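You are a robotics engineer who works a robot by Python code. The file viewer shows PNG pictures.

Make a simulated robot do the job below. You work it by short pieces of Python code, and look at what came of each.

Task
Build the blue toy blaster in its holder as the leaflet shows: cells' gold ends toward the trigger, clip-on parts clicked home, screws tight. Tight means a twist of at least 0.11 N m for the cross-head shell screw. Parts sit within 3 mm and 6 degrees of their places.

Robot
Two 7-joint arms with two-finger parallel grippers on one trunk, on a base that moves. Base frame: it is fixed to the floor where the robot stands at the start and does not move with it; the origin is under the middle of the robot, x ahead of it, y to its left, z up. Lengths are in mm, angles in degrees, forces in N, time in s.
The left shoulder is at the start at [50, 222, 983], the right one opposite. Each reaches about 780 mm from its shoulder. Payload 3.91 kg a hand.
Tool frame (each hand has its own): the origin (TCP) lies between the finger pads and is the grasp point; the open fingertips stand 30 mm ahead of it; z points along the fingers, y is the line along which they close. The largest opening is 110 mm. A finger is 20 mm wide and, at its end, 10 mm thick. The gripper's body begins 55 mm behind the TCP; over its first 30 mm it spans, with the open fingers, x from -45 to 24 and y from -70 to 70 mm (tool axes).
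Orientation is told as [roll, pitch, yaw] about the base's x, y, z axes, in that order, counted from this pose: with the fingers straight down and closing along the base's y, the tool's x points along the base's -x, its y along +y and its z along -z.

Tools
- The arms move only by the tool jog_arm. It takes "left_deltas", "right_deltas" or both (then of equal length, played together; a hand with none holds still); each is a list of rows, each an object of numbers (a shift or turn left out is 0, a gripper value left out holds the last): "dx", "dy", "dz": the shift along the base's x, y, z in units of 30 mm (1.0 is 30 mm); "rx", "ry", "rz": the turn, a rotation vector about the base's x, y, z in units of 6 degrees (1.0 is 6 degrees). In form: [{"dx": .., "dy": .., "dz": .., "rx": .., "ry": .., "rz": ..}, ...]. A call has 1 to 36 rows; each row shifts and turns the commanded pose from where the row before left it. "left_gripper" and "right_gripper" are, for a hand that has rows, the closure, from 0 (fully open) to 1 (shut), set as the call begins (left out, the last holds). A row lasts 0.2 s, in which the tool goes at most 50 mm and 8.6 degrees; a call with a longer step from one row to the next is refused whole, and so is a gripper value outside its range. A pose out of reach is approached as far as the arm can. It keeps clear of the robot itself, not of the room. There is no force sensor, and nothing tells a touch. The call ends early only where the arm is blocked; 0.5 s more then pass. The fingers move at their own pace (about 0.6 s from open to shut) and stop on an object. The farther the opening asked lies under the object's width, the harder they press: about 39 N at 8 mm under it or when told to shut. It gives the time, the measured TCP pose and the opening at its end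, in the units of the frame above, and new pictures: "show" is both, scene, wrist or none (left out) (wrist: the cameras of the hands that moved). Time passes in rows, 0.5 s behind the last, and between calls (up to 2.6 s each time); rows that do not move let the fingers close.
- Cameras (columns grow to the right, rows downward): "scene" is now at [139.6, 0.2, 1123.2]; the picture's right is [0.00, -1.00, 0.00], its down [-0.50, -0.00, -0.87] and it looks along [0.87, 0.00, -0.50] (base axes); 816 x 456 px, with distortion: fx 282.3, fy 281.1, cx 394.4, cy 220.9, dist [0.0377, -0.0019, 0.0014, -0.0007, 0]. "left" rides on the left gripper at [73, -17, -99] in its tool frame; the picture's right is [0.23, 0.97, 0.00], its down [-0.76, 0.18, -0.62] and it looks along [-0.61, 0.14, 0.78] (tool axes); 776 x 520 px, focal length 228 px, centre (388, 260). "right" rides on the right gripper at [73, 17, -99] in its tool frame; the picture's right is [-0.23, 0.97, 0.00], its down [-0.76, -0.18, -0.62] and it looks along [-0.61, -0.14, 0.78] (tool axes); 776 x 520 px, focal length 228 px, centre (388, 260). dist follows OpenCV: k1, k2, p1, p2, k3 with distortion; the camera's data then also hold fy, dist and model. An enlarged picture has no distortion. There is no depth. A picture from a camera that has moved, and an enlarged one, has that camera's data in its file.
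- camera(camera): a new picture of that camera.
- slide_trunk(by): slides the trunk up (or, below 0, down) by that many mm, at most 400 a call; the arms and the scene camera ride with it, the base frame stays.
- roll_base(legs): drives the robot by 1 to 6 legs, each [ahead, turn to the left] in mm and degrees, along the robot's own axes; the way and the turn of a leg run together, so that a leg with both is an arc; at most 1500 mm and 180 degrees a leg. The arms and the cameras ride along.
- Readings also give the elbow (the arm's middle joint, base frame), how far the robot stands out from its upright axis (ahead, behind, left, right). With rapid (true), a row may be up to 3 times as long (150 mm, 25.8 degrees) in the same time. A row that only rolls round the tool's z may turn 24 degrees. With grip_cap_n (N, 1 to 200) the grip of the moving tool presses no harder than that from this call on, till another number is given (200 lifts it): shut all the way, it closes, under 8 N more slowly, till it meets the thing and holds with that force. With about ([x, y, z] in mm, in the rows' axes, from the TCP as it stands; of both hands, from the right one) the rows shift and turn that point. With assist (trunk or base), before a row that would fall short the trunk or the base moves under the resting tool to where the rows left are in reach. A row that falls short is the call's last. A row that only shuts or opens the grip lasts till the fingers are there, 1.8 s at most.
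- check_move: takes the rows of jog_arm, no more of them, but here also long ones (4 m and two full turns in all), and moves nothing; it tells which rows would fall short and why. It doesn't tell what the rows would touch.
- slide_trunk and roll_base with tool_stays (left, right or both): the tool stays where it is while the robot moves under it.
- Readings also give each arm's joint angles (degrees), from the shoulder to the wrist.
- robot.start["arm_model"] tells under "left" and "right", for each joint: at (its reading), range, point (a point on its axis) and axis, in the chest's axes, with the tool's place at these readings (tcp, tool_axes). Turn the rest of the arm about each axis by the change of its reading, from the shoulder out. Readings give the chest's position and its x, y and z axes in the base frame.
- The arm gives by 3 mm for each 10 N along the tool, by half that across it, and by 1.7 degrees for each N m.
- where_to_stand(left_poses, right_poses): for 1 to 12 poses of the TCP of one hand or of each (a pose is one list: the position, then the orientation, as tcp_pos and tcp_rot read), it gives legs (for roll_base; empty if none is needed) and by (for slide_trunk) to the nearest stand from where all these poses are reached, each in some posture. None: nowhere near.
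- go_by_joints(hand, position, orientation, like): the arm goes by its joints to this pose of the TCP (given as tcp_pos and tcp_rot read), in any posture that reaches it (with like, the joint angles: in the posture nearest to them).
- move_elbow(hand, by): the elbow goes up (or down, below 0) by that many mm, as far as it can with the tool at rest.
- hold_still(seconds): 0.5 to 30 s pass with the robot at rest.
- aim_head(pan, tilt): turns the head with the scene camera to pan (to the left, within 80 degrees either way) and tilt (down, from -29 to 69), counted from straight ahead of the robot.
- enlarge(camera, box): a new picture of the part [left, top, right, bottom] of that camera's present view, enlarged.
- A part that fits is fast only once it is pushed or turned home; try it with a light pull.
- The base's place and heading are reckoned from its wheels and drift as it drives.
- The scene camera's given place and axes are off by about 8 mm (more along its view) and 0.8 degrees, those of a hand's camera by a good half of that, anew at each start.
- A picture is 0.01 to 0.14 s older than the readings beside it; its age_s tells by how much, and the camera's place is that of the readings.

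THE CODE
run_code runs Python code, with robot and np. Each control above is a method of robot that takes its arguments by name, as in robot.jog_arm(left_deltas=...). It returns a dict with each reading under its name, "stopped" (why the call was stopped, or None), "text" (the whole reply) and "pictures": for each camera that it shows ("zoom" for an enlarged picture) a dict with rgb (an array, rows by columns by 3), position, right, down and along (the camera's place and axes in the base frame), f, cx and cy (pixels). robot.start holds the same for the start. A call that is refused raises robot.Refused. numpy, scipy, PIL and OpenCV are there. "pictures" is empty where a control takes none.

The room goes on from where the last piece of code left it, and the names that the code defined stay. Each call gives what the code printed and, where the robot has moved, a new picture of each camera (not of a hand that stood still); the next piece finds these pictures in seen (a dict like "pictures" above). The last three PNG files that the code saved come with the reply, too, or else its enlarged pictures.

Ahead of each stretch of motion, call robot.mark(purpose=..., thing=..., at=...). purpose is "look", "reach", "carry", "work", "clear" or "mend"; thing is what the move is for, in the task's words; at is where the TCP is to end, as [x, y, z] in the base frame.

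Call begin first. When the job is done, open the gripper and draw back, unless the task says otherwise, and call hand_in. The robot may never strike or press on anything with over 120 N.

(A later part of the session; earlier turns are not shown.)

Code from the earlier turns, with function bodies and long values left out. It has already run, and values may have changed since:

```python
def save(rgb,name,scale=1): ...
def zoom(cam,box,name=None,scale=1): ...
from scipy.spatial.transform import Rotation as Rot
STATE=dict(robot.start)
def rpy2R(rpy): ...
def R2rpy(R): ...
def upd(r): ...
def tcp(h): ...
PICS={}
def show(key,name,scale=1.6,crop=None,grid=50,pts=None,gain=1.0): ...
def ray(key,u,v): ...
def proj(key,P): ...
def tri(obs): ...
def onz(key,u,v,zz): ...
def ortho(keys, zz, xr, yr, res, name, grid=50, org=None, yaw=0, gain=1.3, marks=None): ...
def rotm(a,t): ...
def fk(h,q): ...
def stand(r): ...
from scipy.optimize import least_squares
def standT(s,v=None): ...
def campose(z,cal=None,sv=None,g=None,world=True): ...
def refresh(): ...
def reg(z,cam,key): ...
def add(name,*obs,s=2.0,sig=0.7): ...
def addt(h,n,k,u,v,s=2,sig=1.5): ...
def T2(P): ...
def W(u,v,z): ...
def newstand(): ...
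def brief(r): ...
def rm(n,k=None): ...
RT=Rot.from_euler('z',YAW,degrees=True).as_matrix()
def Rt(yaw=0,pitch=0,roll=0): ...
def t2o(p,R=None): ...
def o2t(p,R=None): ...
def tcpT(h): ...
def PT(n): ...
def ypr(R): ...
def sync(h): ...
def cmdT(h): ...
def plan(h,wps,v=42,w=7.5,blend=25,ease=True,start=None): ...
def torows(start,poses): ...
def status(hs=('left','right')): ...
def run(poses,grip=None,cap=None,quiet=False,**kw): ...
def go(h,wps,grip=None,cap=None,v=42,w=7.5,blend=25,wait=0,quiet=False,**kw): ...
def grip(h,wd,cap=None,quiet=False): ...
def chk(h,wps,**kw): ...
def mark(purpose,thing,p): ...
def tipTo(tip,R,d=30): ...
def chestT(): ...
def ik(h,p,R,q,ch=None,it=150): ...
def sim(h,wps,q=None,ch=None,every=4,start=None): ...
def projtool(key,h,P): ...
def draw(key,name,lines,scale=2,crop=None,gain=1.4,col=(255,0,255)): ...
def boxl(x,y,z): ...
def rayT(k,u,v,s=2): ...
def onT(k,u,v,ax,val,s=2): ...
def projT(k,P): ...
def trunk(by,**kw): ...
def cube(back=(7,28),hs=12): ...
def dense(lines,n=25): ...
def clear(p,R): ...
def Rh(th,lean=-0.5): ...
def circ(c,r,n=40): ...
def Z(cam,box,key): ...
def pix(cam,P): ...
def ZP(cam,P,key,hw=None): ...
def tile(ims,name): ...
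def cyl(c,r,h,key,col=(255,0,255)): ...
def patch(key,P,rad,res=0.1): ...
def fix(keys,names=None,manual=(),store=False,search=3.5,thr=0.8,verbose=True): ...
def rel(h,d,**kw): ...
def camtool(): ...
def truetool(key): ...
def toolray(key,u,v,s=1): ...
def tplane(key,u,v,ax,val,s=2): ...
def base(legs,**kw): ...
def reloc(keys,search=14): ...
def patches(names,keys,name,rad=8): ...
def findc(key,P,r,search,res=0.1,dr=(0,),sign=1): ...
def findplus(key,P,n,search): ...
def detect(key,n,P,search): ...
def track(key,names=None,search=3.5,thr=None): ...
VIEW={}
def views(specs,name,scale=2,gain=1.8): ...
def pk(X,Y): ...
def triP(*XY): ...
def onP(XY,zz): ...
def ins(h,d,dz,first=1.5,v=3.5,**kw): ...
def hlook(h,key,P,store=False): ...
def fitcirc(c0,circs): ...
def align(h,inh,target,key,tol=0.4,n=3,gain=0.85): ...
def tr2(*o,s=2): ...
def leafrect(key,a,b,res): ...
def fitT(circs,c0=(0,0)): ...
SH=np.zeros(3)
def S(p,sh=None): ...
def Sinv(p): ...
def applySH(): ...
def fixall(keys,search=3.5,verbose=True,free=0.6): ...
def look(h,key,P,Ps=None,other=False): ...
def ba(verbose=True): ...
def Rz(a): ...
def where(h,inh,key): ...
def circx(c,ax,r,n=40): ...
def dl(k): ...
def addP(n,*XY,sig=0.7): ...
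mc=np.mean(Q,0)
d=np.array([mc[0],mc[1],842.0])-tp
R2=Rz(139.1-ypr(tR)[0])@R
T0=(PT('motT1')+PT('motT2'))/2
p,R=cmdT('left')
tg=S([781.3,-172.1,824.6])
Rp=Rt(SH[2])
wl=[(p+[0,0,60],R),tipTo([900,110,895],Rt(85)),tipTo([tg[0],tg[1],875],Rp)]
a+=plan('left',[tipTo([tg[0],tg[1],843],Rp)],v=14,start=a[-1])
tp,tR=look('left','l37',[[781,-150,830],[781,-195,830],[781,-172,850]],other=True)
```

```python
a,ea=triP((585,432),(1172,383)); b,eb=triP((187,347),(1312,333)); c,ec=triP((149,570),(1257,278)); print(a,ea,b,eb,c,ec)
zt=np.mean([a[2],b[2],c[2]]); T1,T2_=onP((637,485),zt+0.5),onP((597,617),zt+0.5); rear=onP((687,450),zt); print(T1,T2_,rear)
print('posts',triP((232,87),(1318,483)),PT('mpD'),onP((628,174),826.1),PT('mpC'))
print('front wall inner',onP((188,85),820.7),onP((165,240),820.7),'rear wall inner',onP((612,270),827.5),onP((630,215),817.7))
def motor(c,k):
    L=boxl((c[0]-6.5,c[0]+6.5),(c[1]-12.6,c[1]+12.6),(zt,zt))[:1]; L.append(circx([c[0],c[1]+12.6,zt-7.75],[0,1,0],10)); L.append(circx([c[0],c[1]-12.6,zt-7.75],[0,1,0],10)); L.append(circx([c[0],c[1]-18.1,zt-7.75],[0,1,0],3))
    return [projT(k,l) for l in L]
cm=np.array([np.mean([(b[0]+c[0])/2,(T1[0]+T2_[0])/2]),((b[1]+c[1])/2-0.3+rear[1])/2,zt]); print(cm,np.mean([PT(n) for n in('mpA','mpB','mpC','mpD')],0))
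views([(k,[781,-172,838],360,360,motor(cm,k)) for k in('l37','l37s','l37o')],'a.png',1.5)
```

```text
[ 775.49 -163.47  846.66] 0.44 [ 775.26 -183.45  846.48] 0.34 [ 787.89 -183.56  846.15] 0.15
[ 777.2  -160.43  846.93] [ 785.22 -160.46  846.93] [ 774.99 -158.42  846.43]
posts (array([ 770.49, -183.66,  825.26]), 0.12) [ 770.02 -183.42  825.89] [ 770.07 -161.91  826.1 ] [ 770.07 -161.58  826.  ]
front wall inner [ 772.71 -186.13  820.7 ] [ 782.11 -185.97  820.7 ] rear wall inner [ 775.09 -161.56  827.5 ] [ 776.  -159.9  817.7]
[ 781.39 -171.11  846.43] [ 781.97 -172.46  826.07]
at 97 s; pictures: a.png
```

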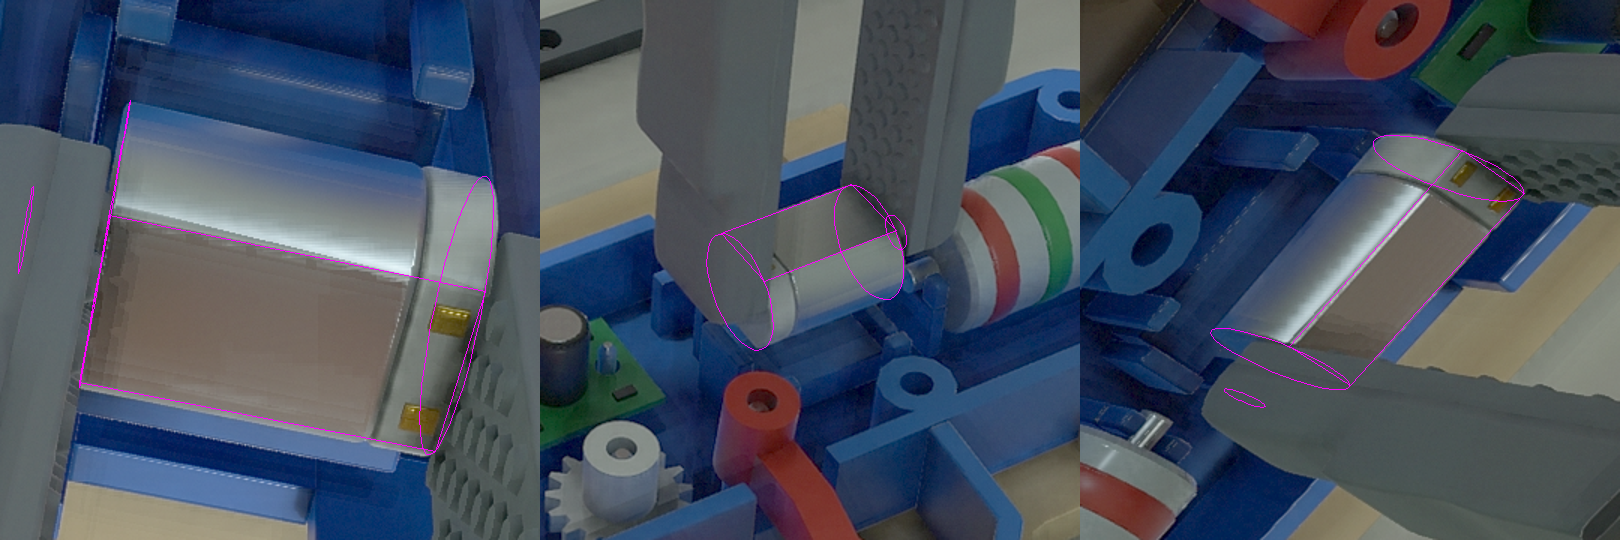

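```python
inh=tR.T@(cm-tp); tg=np.mean([PT(n) for n in('mpA','mpB','mpC','mpD')],0); d=tg-cm
mark('work','motor',[tg[0],tg[1],858])
rel('left',[0.8*d[0],0.8*d[1],-1.2],quiet=True)
c=where('left',inh,'l38'); d=tg-c; print(d)
if abs(d[1])<0.75 and abs(d[0])<1:
    ins('left',d[:2]*0.6,832.6-c[2]-1.2,first=0.6,v=3)
    tp,tR=look('left','l39',[[781,-150,830],[781,-195,830]],other=True); print(tp+tR@inh)
    views([(k,[781,-172,826],360,360,[]) for k in('l39','l39s','l39o')],'a.png',1.5)
```

```text
part at [ 780.82 -172.25  846.32] [-0.35  0.13 -0.24]
[  1.15  -0.21 -20.25]
at 97 s; pictures: scene, 350_zoom.png
```

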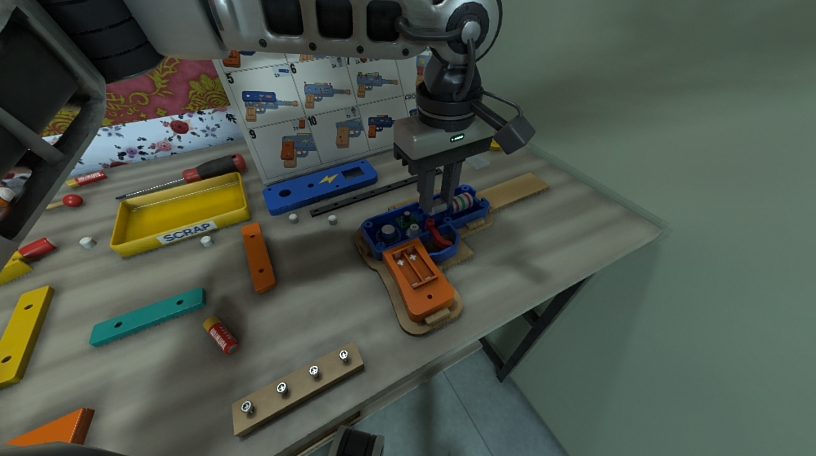

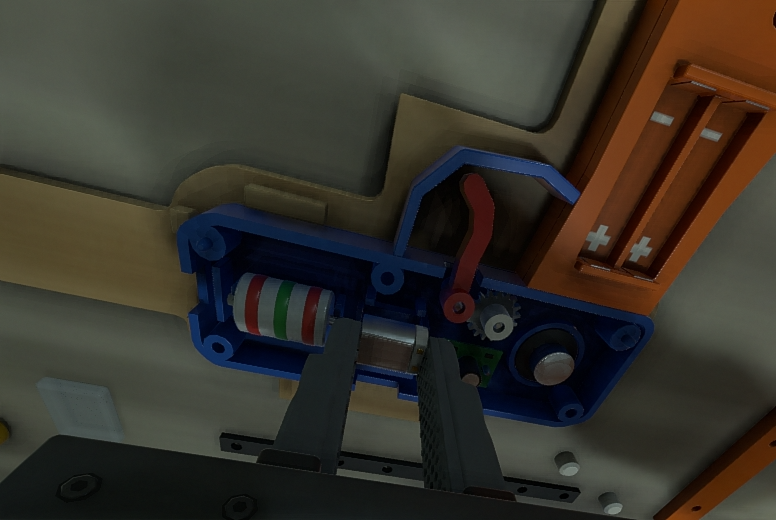

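```python
ins('left',[0.5,0],-6.5,first=1,v=3.5,quiet=True)
c=where('left',inh,'l38b'); d=tg-c; print(d)
ins('left',d[:2]*0.7,832.6-c[2]-1.2,first=0.6,v=3)
tp,tR=look('left','l39',[[781,-150,830],[781,-195,830]],other=True); print(tp+tR@inh)
views([(k,[781,-172,826],360,360,[]) for k in('l39','l39s','l39o')],'a.png',1.5)
```

```text
part at [ 781.96 -172.03  841.8 ] [-0.34  0.13 -0.29]
[  0.01  -0.43 -15.73]
left t 99.6 tcp [ 780.8 -172.2  857.8] ypr [-0.3  0.2 -0.1] err [-2.1  1.4  2.9] [-0.1 -0.2 -0.2] w 25.2 
   q [105.0, 19.3, -100.3, 94.5, -76.5, 83.6, -67.7] elb [ 874.  102. 1071.] chest z 1004.1
shell [ 0.28  0.21 -0.17]
  l39w {'bossRear': 0.07, 'bossMid': 0.07, 'bossFront': 0.05, 'plusL': 0.04, 'plusR': 0.03}
  l39sw {'bossRear': 0.11, 'bossMid': 0.09, 'bossFront': 0.13, 'topH1': 0.17, 'topH2': 0.09, 'strip3': 0.08, 'strip7': 0.02, 'strip8': 0.06, 'ohole': 0.22, 'ohole2': 0.07, 'plusL': 0.03, 'plusR': 0.07}
  l39ow {'bossRear': 0.08, 'bossMid': 0.11, 'bossFront': 0.11, 'strip1': 0.26, 'strip2': 0.06, 'plusR': 0.11}
true tool [ 781.92 -172.4   858.56] [-0.34  0.14 -0.3 ]
[ 782.01 -172.27  832.99]
at 100 s; pictures: scene, left, a.png
```

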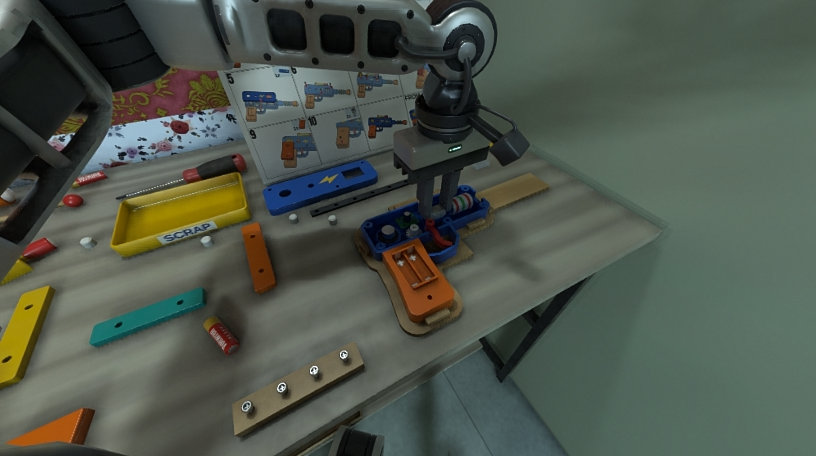

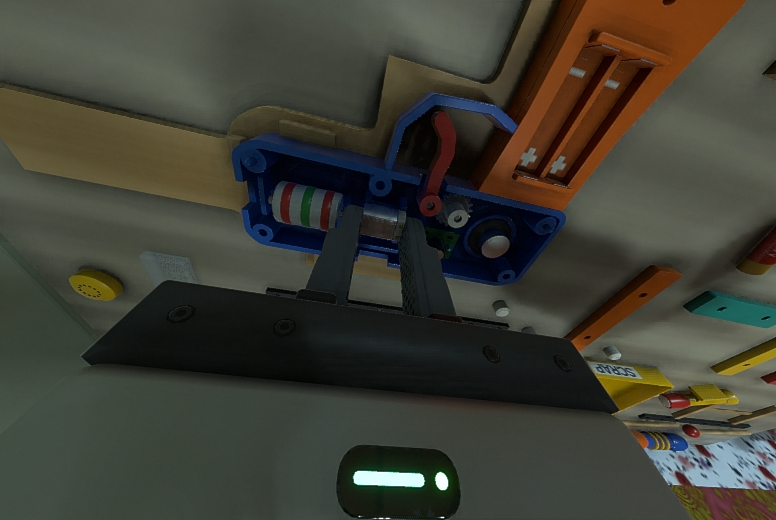

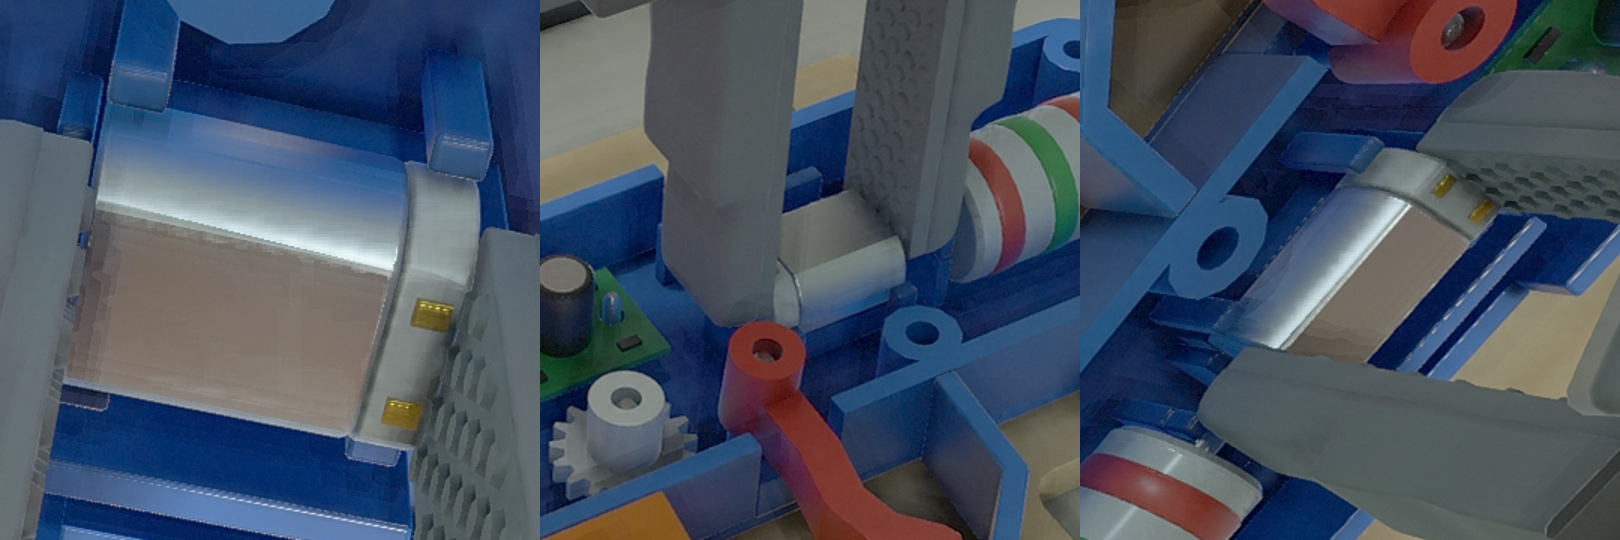

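```python
rel('left',[0,0,-1],quiet=True)
mark('clear','motor',[782,-172,900])
rel('left',[0,0,3],grip=28.8,wait=1,quiet=True)
p,R=cmdT('left'); print([PT(n) for n in('scF1','scF2','scF3','scF4')])
fc=(PT('scF1')+PT('scF2'))/2; Rsc=Rz(26)@Rt(0,-6)
wl=[(p+[0,0,45],R),tipTo([870,120,895],Rt(14)),tipTo([950,330,885],Rsc),tipTo([fc[0]+3,fc[1]+1.5,848],Rsc)]
sim('left',wl+[tipTo([fc[0],fc[1],814],Rsc)],every=4)
mark('reach','scope',[fc[0],fc[1],844])
run({'left':plan('left',[(p+[0,0,14],R)],v=25)},quiet=True)
go('left',wl,grip=46,blend=15)
tp,tR=hlook('left','l40',[fc+[35,-30,-10],fc+[0,45,-10],fc-[0,0,20]]); ZP('scene',[fc+[35,-30,-10],fc+[0,45,-10]],'l40s')
views([('l40',None,776,520,[])],'a.png',2);V1=dict(VIEW); views([('l40s',None,816,453,[])],'b.png',1.5);V2=dict(VIEW)
```

```text
[array([954.67, 369.44, 820.  ]), array([968.05, 341.7 , 820.53]), array([951.97, 368.98, 799.54]), array([965.41, 340.16, 800.46])]
0 [ 783. -173.  881.] [107.  19. -99.  93. -74.  86. -69.] e0.0 elb [ 871.  101. 1085.]
4 [824. -35. 913.] [114.  47. -98. 116. -71.  91. -66.] e0.0 elb [ 891.  246. 1089.]
8 [872. 123. 924.] [120.  80. -98. 126. -73. 104. -78.] e0.0 elb [ 840.  400. 1037.]
12 [932. 277. 917.] [ 111.  103.  -86.  112.  -80.  115. -105.] e0.0 elb [761. 471. 989.]
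16 [964. 357. 844.] [  99.  110.  -90.  101.  -87.  102. -123.] e0.0 elb [725. 490. 990.]
left t 105.1 tcp [966.  357.5 877.5] ypr [25.5 -5.3 -2.8] err [-1.2 -0.9 -0.3] [-0.2 -0.1 -0.4] w 46.6 
   q [91.2, 109.2, -79.5, 99.1, -83.3, 104.8, -123.9] elb [ 730.  488. 1007.] chest z 1006.7
l40w fix [ 0.04  0.   -0.  ] [ 0.02 -1.01 -0.89] {'yel2': 0.01}
true tool [965.83 357.61 877.8 ] [25.37 -5.43 -2.79]
at 105 s; pictures: scene, left, a.png, b.png
```

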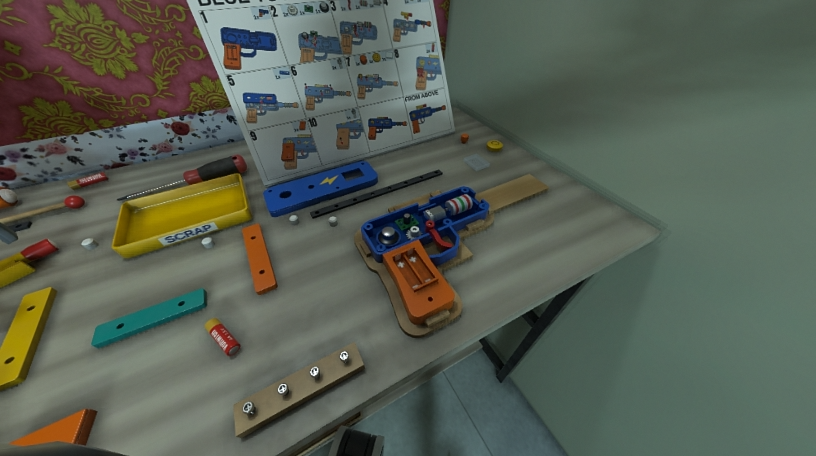

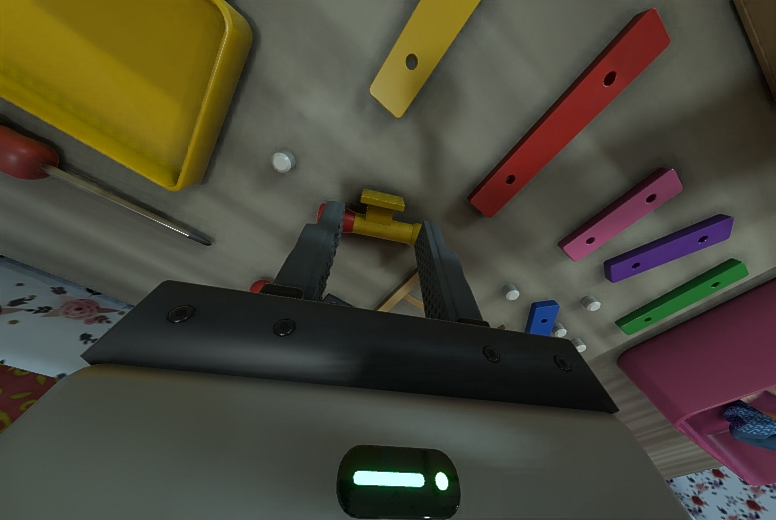

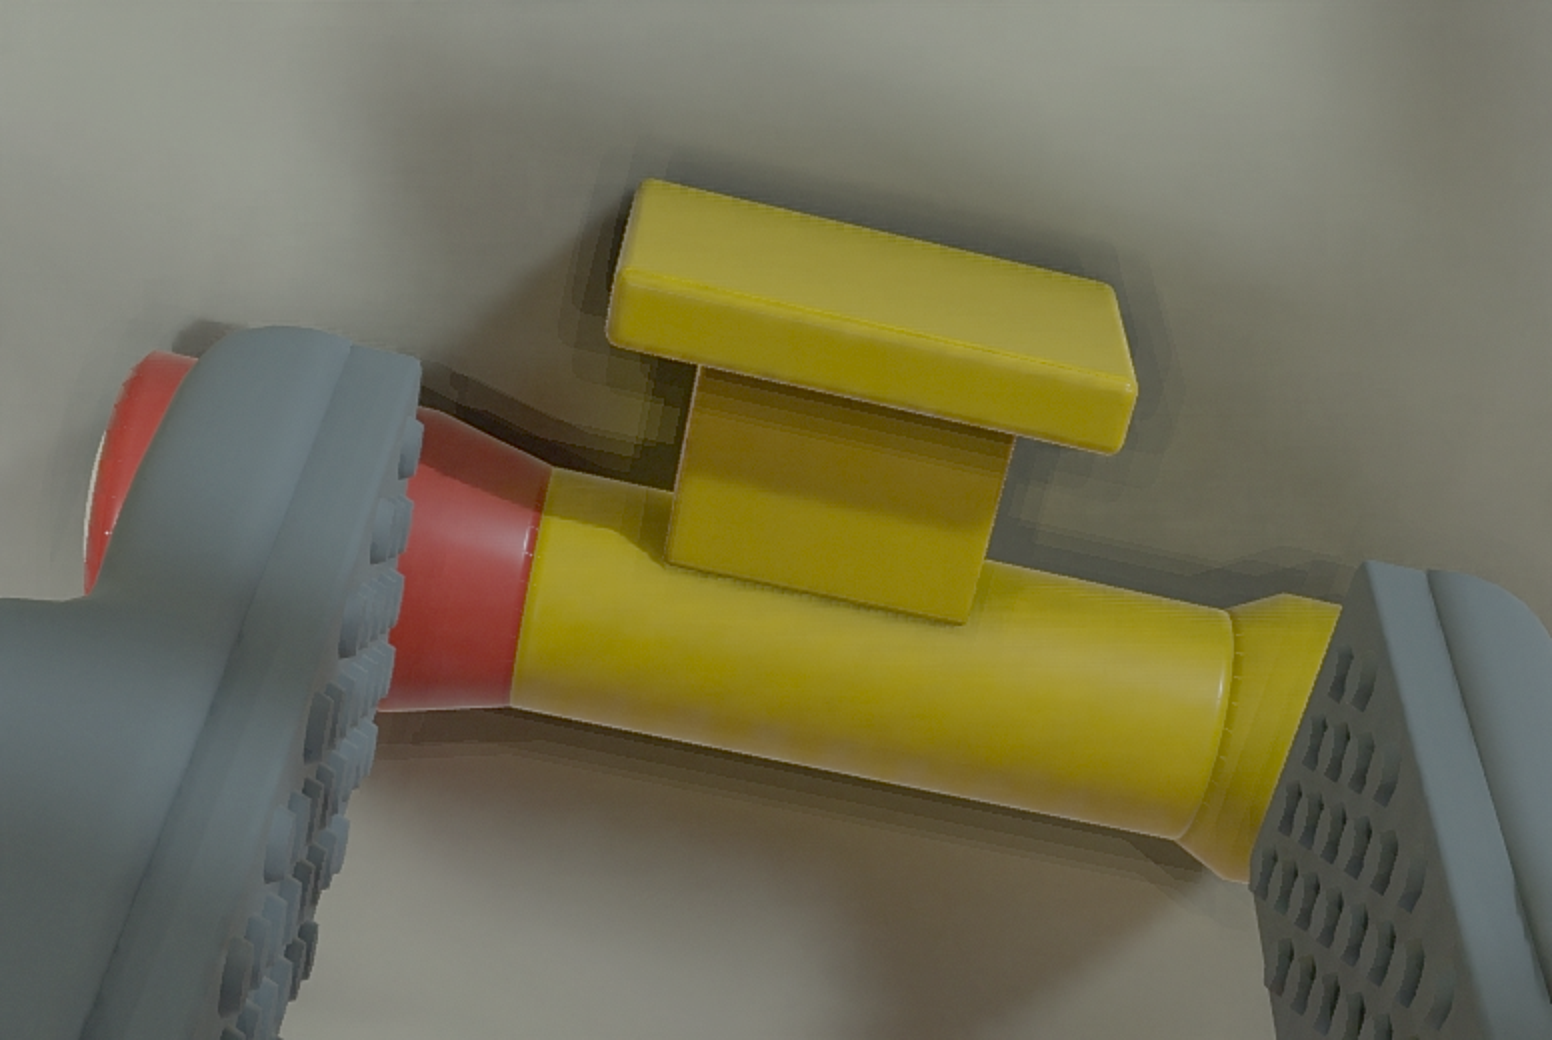

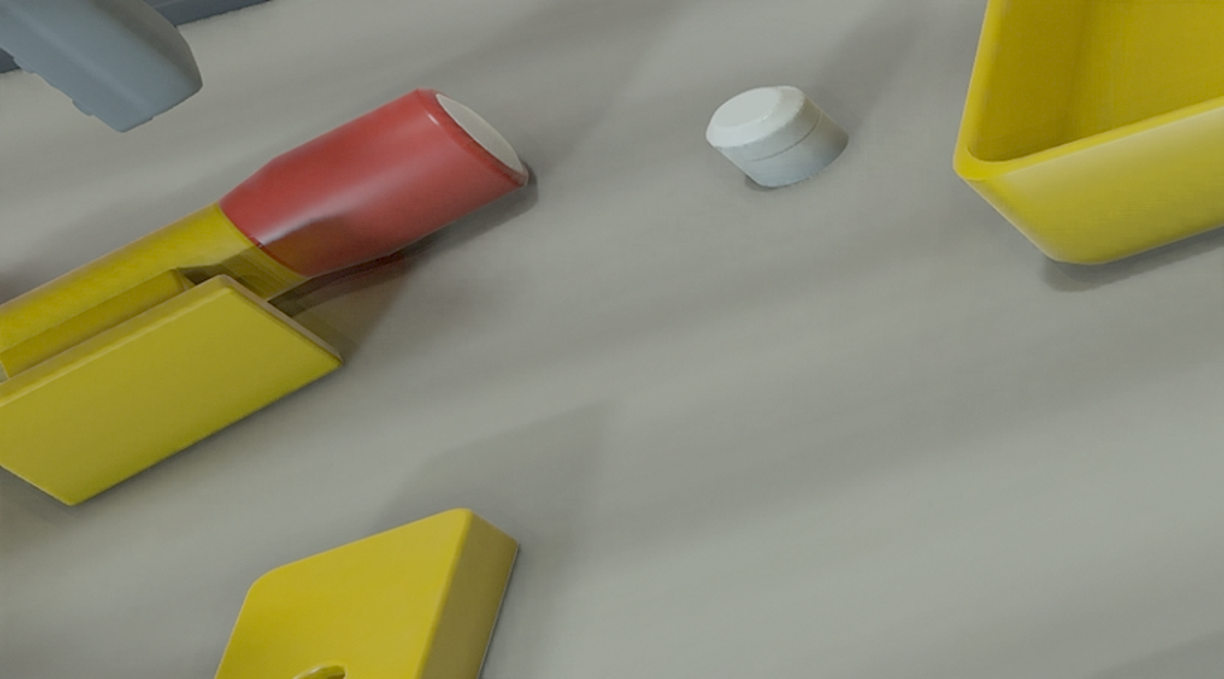

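```python
def fitbody(obs,p0,R0_,dims0,pt,dsig=2.,pri=None):
    """obs: (key,u,v,id); pt(id,dims) gives the point in the body's axes"""
    def res(x):
        R=Rot.from_rotvec(x[3:6]).as_matrix()@R0_; o=[]
        for k,u,v,i in obs:
            P=x[:3]+R@np.array(pt(i,x[6:])); z=PICS[k]; dep=np.linalg.norm(RT@P-z['p']); sg=np.hypot(1,0.2*z['f']/dep); o+=list((projT(k,P)-[u,v])/sg)
        return np.r_[o,(x[6:]-dims0)/dsig,(x[:3]-p0)/20,x[3:6]/0.3, [] if pri is None else pri(x[:3],R)]
    s=least_squares(res,np.r_[p0,0,0,0,dims0],loss='soft_l1',x_scale=[1]*3+[.02]*3+[1]*len(dims0)); x=s.x; R=Rot.from_rotvec(x[3:6]).as_matrix()@R0_
    print('p',x[:3],'ypr',ypr(R),'dims',x[6:],'res',np.round(s.fun[:2*len(obs)],1)); return x[:3],R,x[6:]
# flange axes like the tool's: x outward (away from tube), y toward the rear, z down; origin top centre
fl=lambda i,d:[i[0]*d[2]/2,i[1]*d[0]/2,i[2]*d[1]]
ob=[('l40',645/2,178/2,(1,-1,1)),('l40',1113/2,285/2,(1,1,1)),('l40',620/2,266/2,(1,-1,0)),('l40',1139/2,379/2,(1,1,0)),('l40',604/2,342/2,(-1,-1,0)),('l40',1120/2,457/2,(-1,1,0)),
('l40s',229/1.5,283/1.5,(1,-1,0)),('l40s',345/1.5,364/1.5,(1,-1,1)),('l40s',73/1.5,507/1.5,(1,1,1)),
('s1c',449/2,662/2,(1,1,0)),('s1c',573/2,611/2,(1,-1,0)),('s1c',485/2,714/2,(1,1,1)),('s1c',607/2,663/2,(1,-1,1)),
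('l1c',1126/2,291/2,(-1,1,0)),('l1c',1027/2,304/2,(-1,-1,0)),('l1c',1120/2,254/2,(1,1,1)),('l1c',1023/2,266/2,(1,-1,1))]
fp,fR,fd=fitbody(ob,fc,Rsc,np.array([31,20.5,5]),fl)
print(np.degrees(Rot.from_matrix(tR.T@fR).as_rotvec()),tR.T@(fp-tp))
```

```text
p [958.98 354.01 821.57] ypr [25.62  1.16  0.66] dims [31.42 20.1   4.64] res [-1.8  0.5 -0.5  0.1 -1.1 -0.   0.   0.3 -0.4  0.3 -0.2 -0.8 -1.1  2.5 -0.5  0.8 -0.4  0.5 -1.3  0.3  0.4  1.   0.  -0.5  0.5  0.3 -0.7  0.8 -0.2
 -0.  -1.5 -1.1 -0.8 -1.4]
[-0.27 -7.42 -0.13] [ 1.72 -0.12 56.74]
at 105 s; pictures: none, as the robot has not moved
```

```python
def servo(h,pt,Rt_,tp,tR):
    """command pose that puts the true tool at pt,Rt_, given it is now truly at tp,tR"""
    p,R=cmdT(h); return (p+np.asarray(pt)-tp, Rt_@tR.T@R)
Rf=Rt(25.7,0.6,0.5); a=servo('left',fp-24*Rf[:,2],Rf,tp,tR)
go('left',[(a[0]+[0,0,13],a[1]),a],v=10,blend=3,wait=1)
ZP('left',fp-[0,0,8],'l41'); tp,tR=truetool('l41')
views([('l41',None,776,520,[])],'a.png',1.6)
```

```text
left t 106.5 tcp [959.2 354.8 844.4] ypr [26.1  0.5  0.7] err [-0.8  0.2 -1.2] [ 0.   0.2 -0.1] w 46.6 
   q [89.3, 113.5, -84.2, 108.0, -88.9, 94.9, -120.1] elb [ 711.  494. 1008.] chest z 1006.7
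at 106 s; pictures: scene, left, a.png
```

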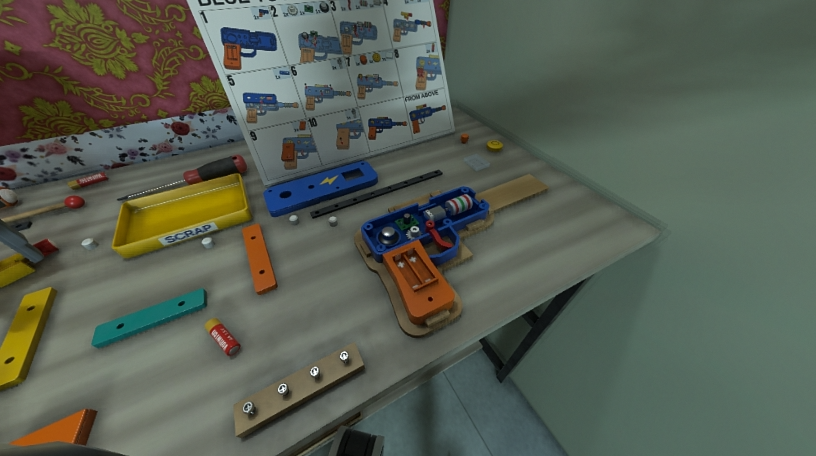

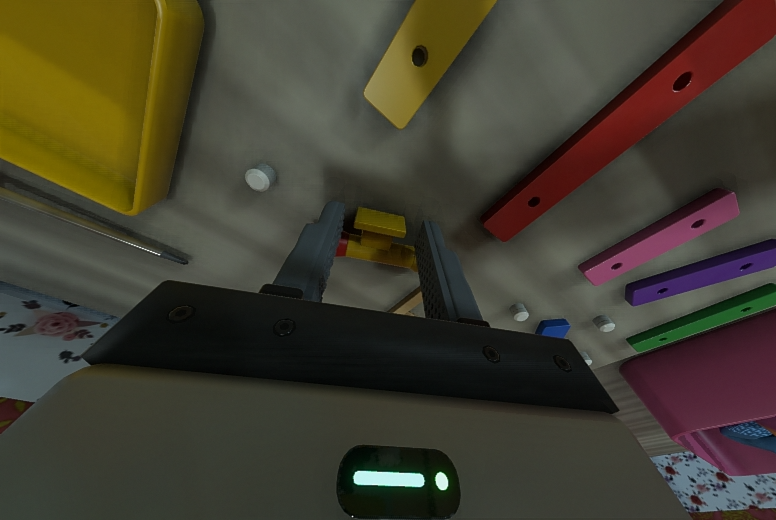

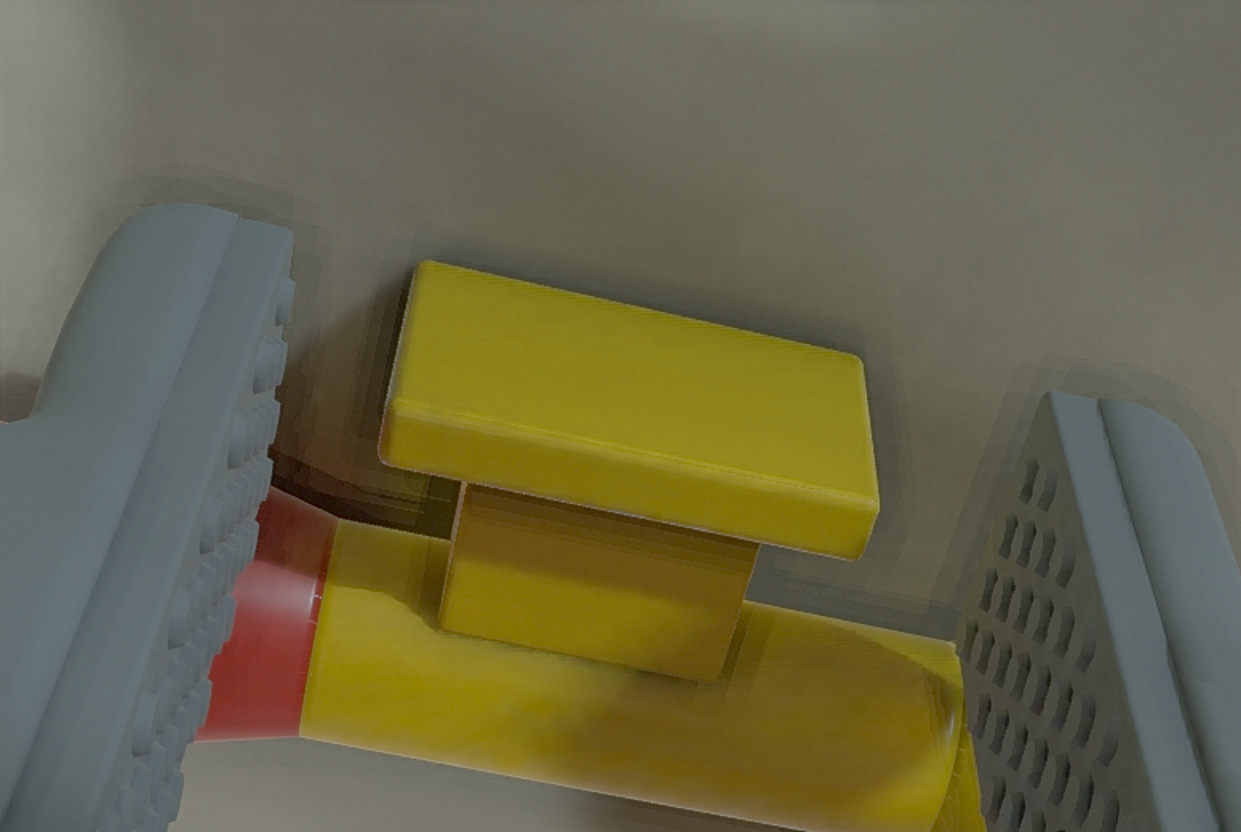

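```python
grip('left',0,cap=25,quiet=True); print(STATE['left_width'])
p,R=cmdT('left'); tg=S([807.2,-172.1,835]); Rp=Rt(SH[2])
wl=[(p+[0,0,60],R),tipTo([880,120,895],Rt(14)),tipTo([tg[0],tg[1],880],Rp)]
mark('carry','scope',[tg[0],tg[1],859])
a=plan('left',[(p+[0,0,12],R)],v=12); a+=plan('left',wl,blend=15,start=a[-1]); a+=plan('left',[tipTo([tg[0],tg[1],848],Rp)],v=14,start=a[-1])
run({'left':a})
tp,tR=look('left','l42',[[807,-150,825],[807,-195,825],[820,-172,855]],other=True)
views([(k,[808,-172,842],430,400,[]) for k in('l42','l42s')],'a.png'); V1=dict(VIEW)
views([('l42o',[808,-172,842],430,400,[])],'b.png'); V2=dict(VIEW)
```

```text
31.0
left t 112.0 tcp [ 807.  -171.8  875.4] ypr [-0.2  0.2 -0. ] err [-0.5  0.2 -2.6] [-0.  -0.2 -0.1] w 31.0 
   q [95.6, 21.2, -85.7, 90.8, -84.7, 96.2, -70.7] elb [ 882.  104. 1033.] chest z 1005.7
shell [-0.43  0.21  0.01]
  l42w {'bossRear': 0.09, 'bossMid': 0.05, 'bossFront': 0.05, 'strip1': 0.24, 'strip3': 0.1, 'strip7': 0.17, 'strip8': 0.15, 'ohole2': 0.05, 'plusL': 0.02, 'plusR': 0.1}
  l42sw {'bossRear': 0.16, 'bossMid': 0.05, 'bossFront': 0.07, 'topH1': 0.14, 'topH2': 0.07, 'strip3': 0.03, 'strip7': 0.07, 'strip8': 0.09, 'ohole': 0.24, 'ohole2': 0.07, 'plusL': 0.05, 'plusR': 0.02}
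  l42ow {'bossRear': 0.04, 'bossMid': 0.06, 'bossFront': 0.14, 'strip1': 0.08, 'strip2': 0.08, 'strip7': 0.1, 'plusR': 0.14}
true tool [ 806.42 -171.41  877.11] [-0.1   0.07 -0.07]
at 112 s; pictures: scene, left, a.png, b.png
```

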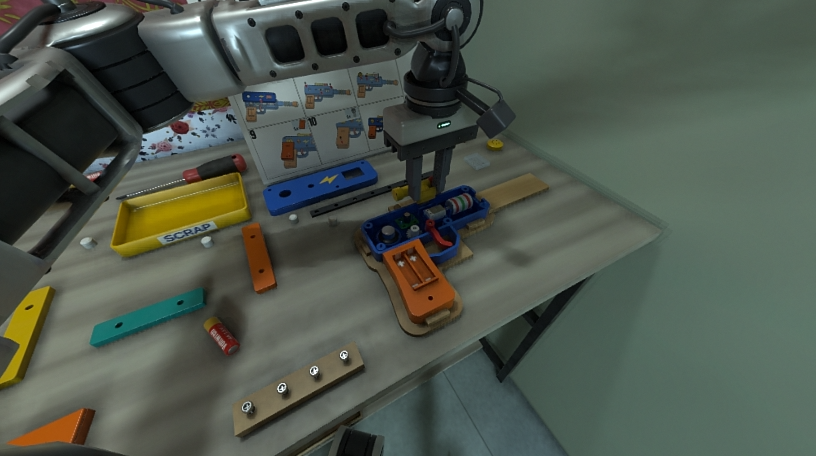

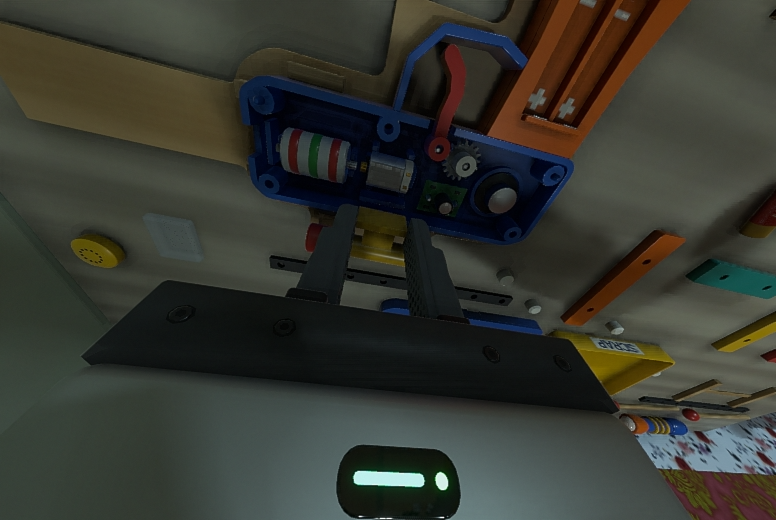

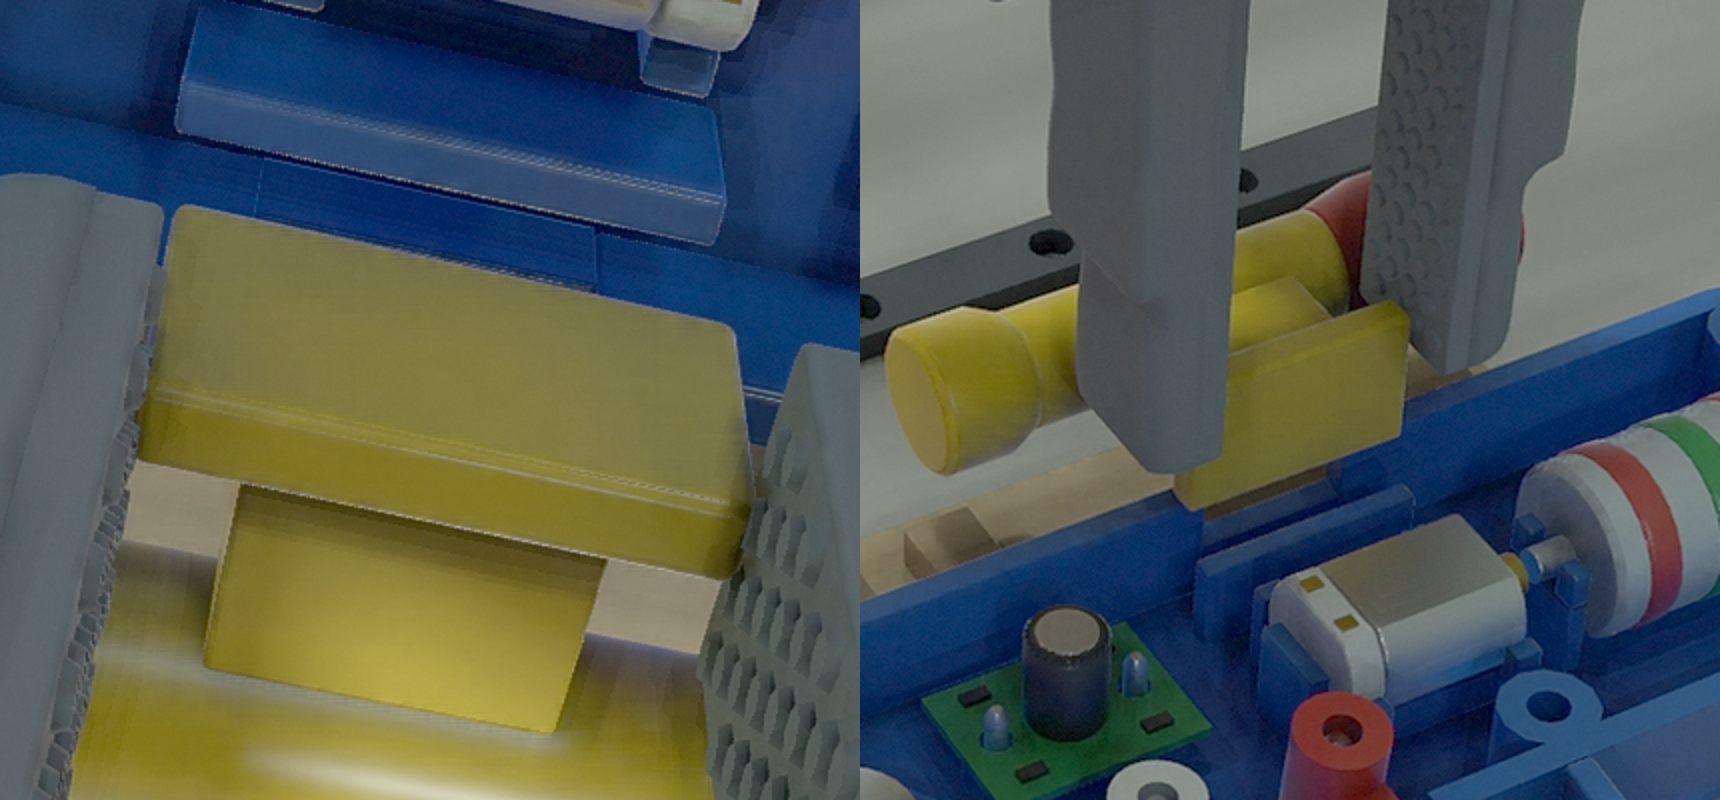

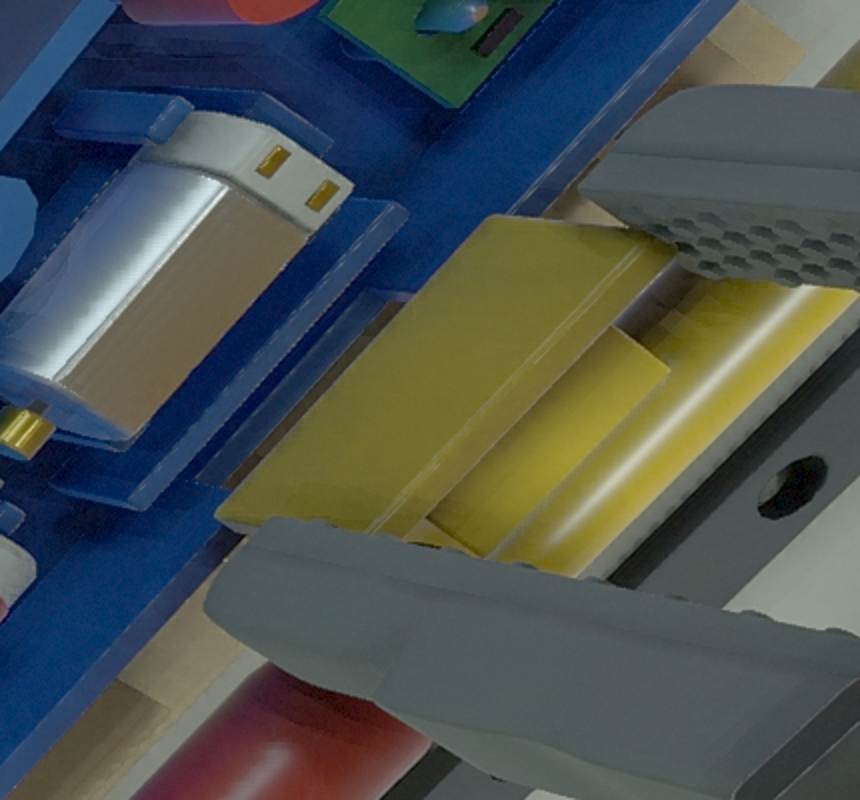

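```python
import inspect
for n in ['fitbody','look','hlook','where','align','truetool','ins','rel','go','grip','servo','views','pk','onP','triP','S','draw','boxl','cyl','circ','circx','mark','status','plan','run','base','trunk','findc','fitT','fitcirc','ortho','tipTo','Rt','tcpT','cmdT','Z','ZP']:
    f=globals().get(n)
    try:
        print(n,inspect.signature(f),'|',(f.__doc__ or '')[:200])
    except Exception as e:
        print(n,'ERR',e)
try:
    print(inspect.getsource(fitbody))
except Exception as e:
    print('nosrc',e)
print(VIEW)
status()
```

```text
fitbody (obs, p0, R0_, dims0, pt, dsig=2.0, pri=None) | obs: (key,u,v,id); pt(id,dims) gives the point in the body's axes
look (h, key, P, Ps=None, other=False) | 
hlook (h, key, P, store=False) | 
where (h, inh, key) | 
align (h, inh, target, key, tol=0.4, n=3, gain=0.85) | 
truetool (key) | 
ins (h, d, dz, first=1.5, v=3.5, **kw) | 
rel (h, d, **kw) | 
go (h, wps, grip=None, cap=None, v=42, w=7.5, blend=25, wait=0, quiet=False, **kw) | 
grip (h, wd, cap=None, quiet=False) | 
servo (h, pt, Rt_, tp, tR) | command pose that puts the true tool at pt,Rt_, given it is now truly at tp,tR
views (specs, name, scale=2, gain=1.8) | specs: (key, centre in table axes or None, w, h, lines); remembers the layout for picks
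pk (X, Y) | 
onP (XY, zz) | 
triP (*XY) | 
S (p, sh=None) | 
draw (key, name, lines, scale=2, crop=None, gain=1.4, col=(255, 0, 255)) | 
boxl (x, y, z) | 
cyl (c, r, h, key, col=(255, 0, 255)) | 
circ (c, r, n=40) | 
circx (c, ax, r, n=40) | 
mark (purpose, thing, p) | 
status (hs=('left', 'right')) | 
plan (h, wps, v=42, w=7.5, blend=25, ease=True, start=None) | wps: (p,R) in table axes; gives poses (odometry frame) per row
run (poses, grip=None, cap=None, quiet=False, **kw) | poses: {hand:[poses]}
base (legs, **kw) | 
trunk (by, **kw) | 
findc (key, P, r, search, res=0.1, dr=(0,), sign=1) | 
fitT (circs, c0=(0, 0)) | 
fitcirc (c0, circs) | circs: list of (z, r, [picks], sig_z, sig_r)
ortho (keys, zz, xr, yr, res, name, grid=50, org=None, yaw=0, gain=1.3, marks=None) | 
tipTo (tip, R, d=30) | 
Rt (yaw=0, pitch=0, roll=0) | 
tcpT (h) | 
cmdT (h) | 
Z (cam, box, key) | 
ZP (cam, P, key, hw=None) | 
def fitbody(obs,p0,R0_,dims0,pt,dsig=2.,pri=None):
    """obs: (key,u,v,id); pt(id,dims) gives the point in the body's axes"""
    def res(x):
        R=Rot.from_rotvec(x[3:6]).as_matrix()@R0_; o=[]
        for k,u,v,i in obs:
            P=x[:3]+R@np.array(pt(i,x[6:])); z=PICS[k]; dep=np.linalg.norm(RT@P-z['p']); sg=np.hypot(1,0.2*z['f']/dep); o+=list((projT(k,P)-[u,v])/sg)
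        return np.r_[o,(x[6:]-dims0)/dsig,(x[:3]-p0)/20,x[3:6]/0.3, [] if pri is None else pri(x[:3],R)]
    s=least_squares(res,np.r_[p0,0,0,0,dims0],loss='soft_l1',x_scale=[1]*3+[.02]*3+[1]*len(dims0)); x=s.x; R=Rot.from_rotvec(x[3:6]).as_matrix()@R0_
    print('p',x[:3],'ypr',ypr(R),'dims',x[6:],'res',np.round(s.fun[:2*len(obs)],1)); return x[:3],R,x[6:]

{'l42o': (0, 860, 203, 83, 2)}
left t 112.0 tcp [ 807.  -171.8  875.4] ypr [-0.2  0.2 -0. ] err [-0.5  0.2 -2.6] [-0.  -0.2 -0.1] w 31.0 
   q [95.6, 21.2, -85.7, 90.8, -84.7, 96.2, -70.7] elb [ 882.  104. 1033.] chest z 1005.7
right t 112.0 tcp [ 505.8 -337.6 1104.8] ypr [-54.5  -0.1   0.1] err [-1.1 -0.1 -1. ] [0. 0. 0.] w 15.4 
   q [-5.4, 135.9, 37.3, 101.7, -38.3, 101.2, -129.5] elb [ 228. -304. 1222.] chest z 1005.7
at 112 s; pictures: none, as the robot has not moved
```

```python
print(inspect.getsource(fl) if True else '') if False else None
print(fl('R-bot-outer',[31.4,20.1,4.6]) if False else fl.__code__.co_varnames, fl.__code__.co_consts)
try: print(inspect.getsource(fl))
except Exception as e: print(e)
tp,tR=truetool('l42'); print(tp,ypr(tR))
c=np.array([806.5,-171.5,840])
views([('l42',c,430,330,[]),('l42s',c,430,330,[])],'a.png')
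print(VIEW)
views([('l42o',c,430,330,[])],'b.png')
print(VIEW)
```

```text
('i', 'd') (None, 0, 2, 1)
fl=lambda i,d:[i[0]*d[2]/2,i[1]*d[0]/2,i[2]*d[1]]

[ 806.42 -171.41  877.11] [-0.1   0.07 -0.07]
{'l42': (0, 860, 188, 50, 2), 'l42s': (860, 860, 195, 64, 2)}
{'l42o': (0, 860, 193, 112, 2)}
at 112 s; pictures: a.png, b.png
```

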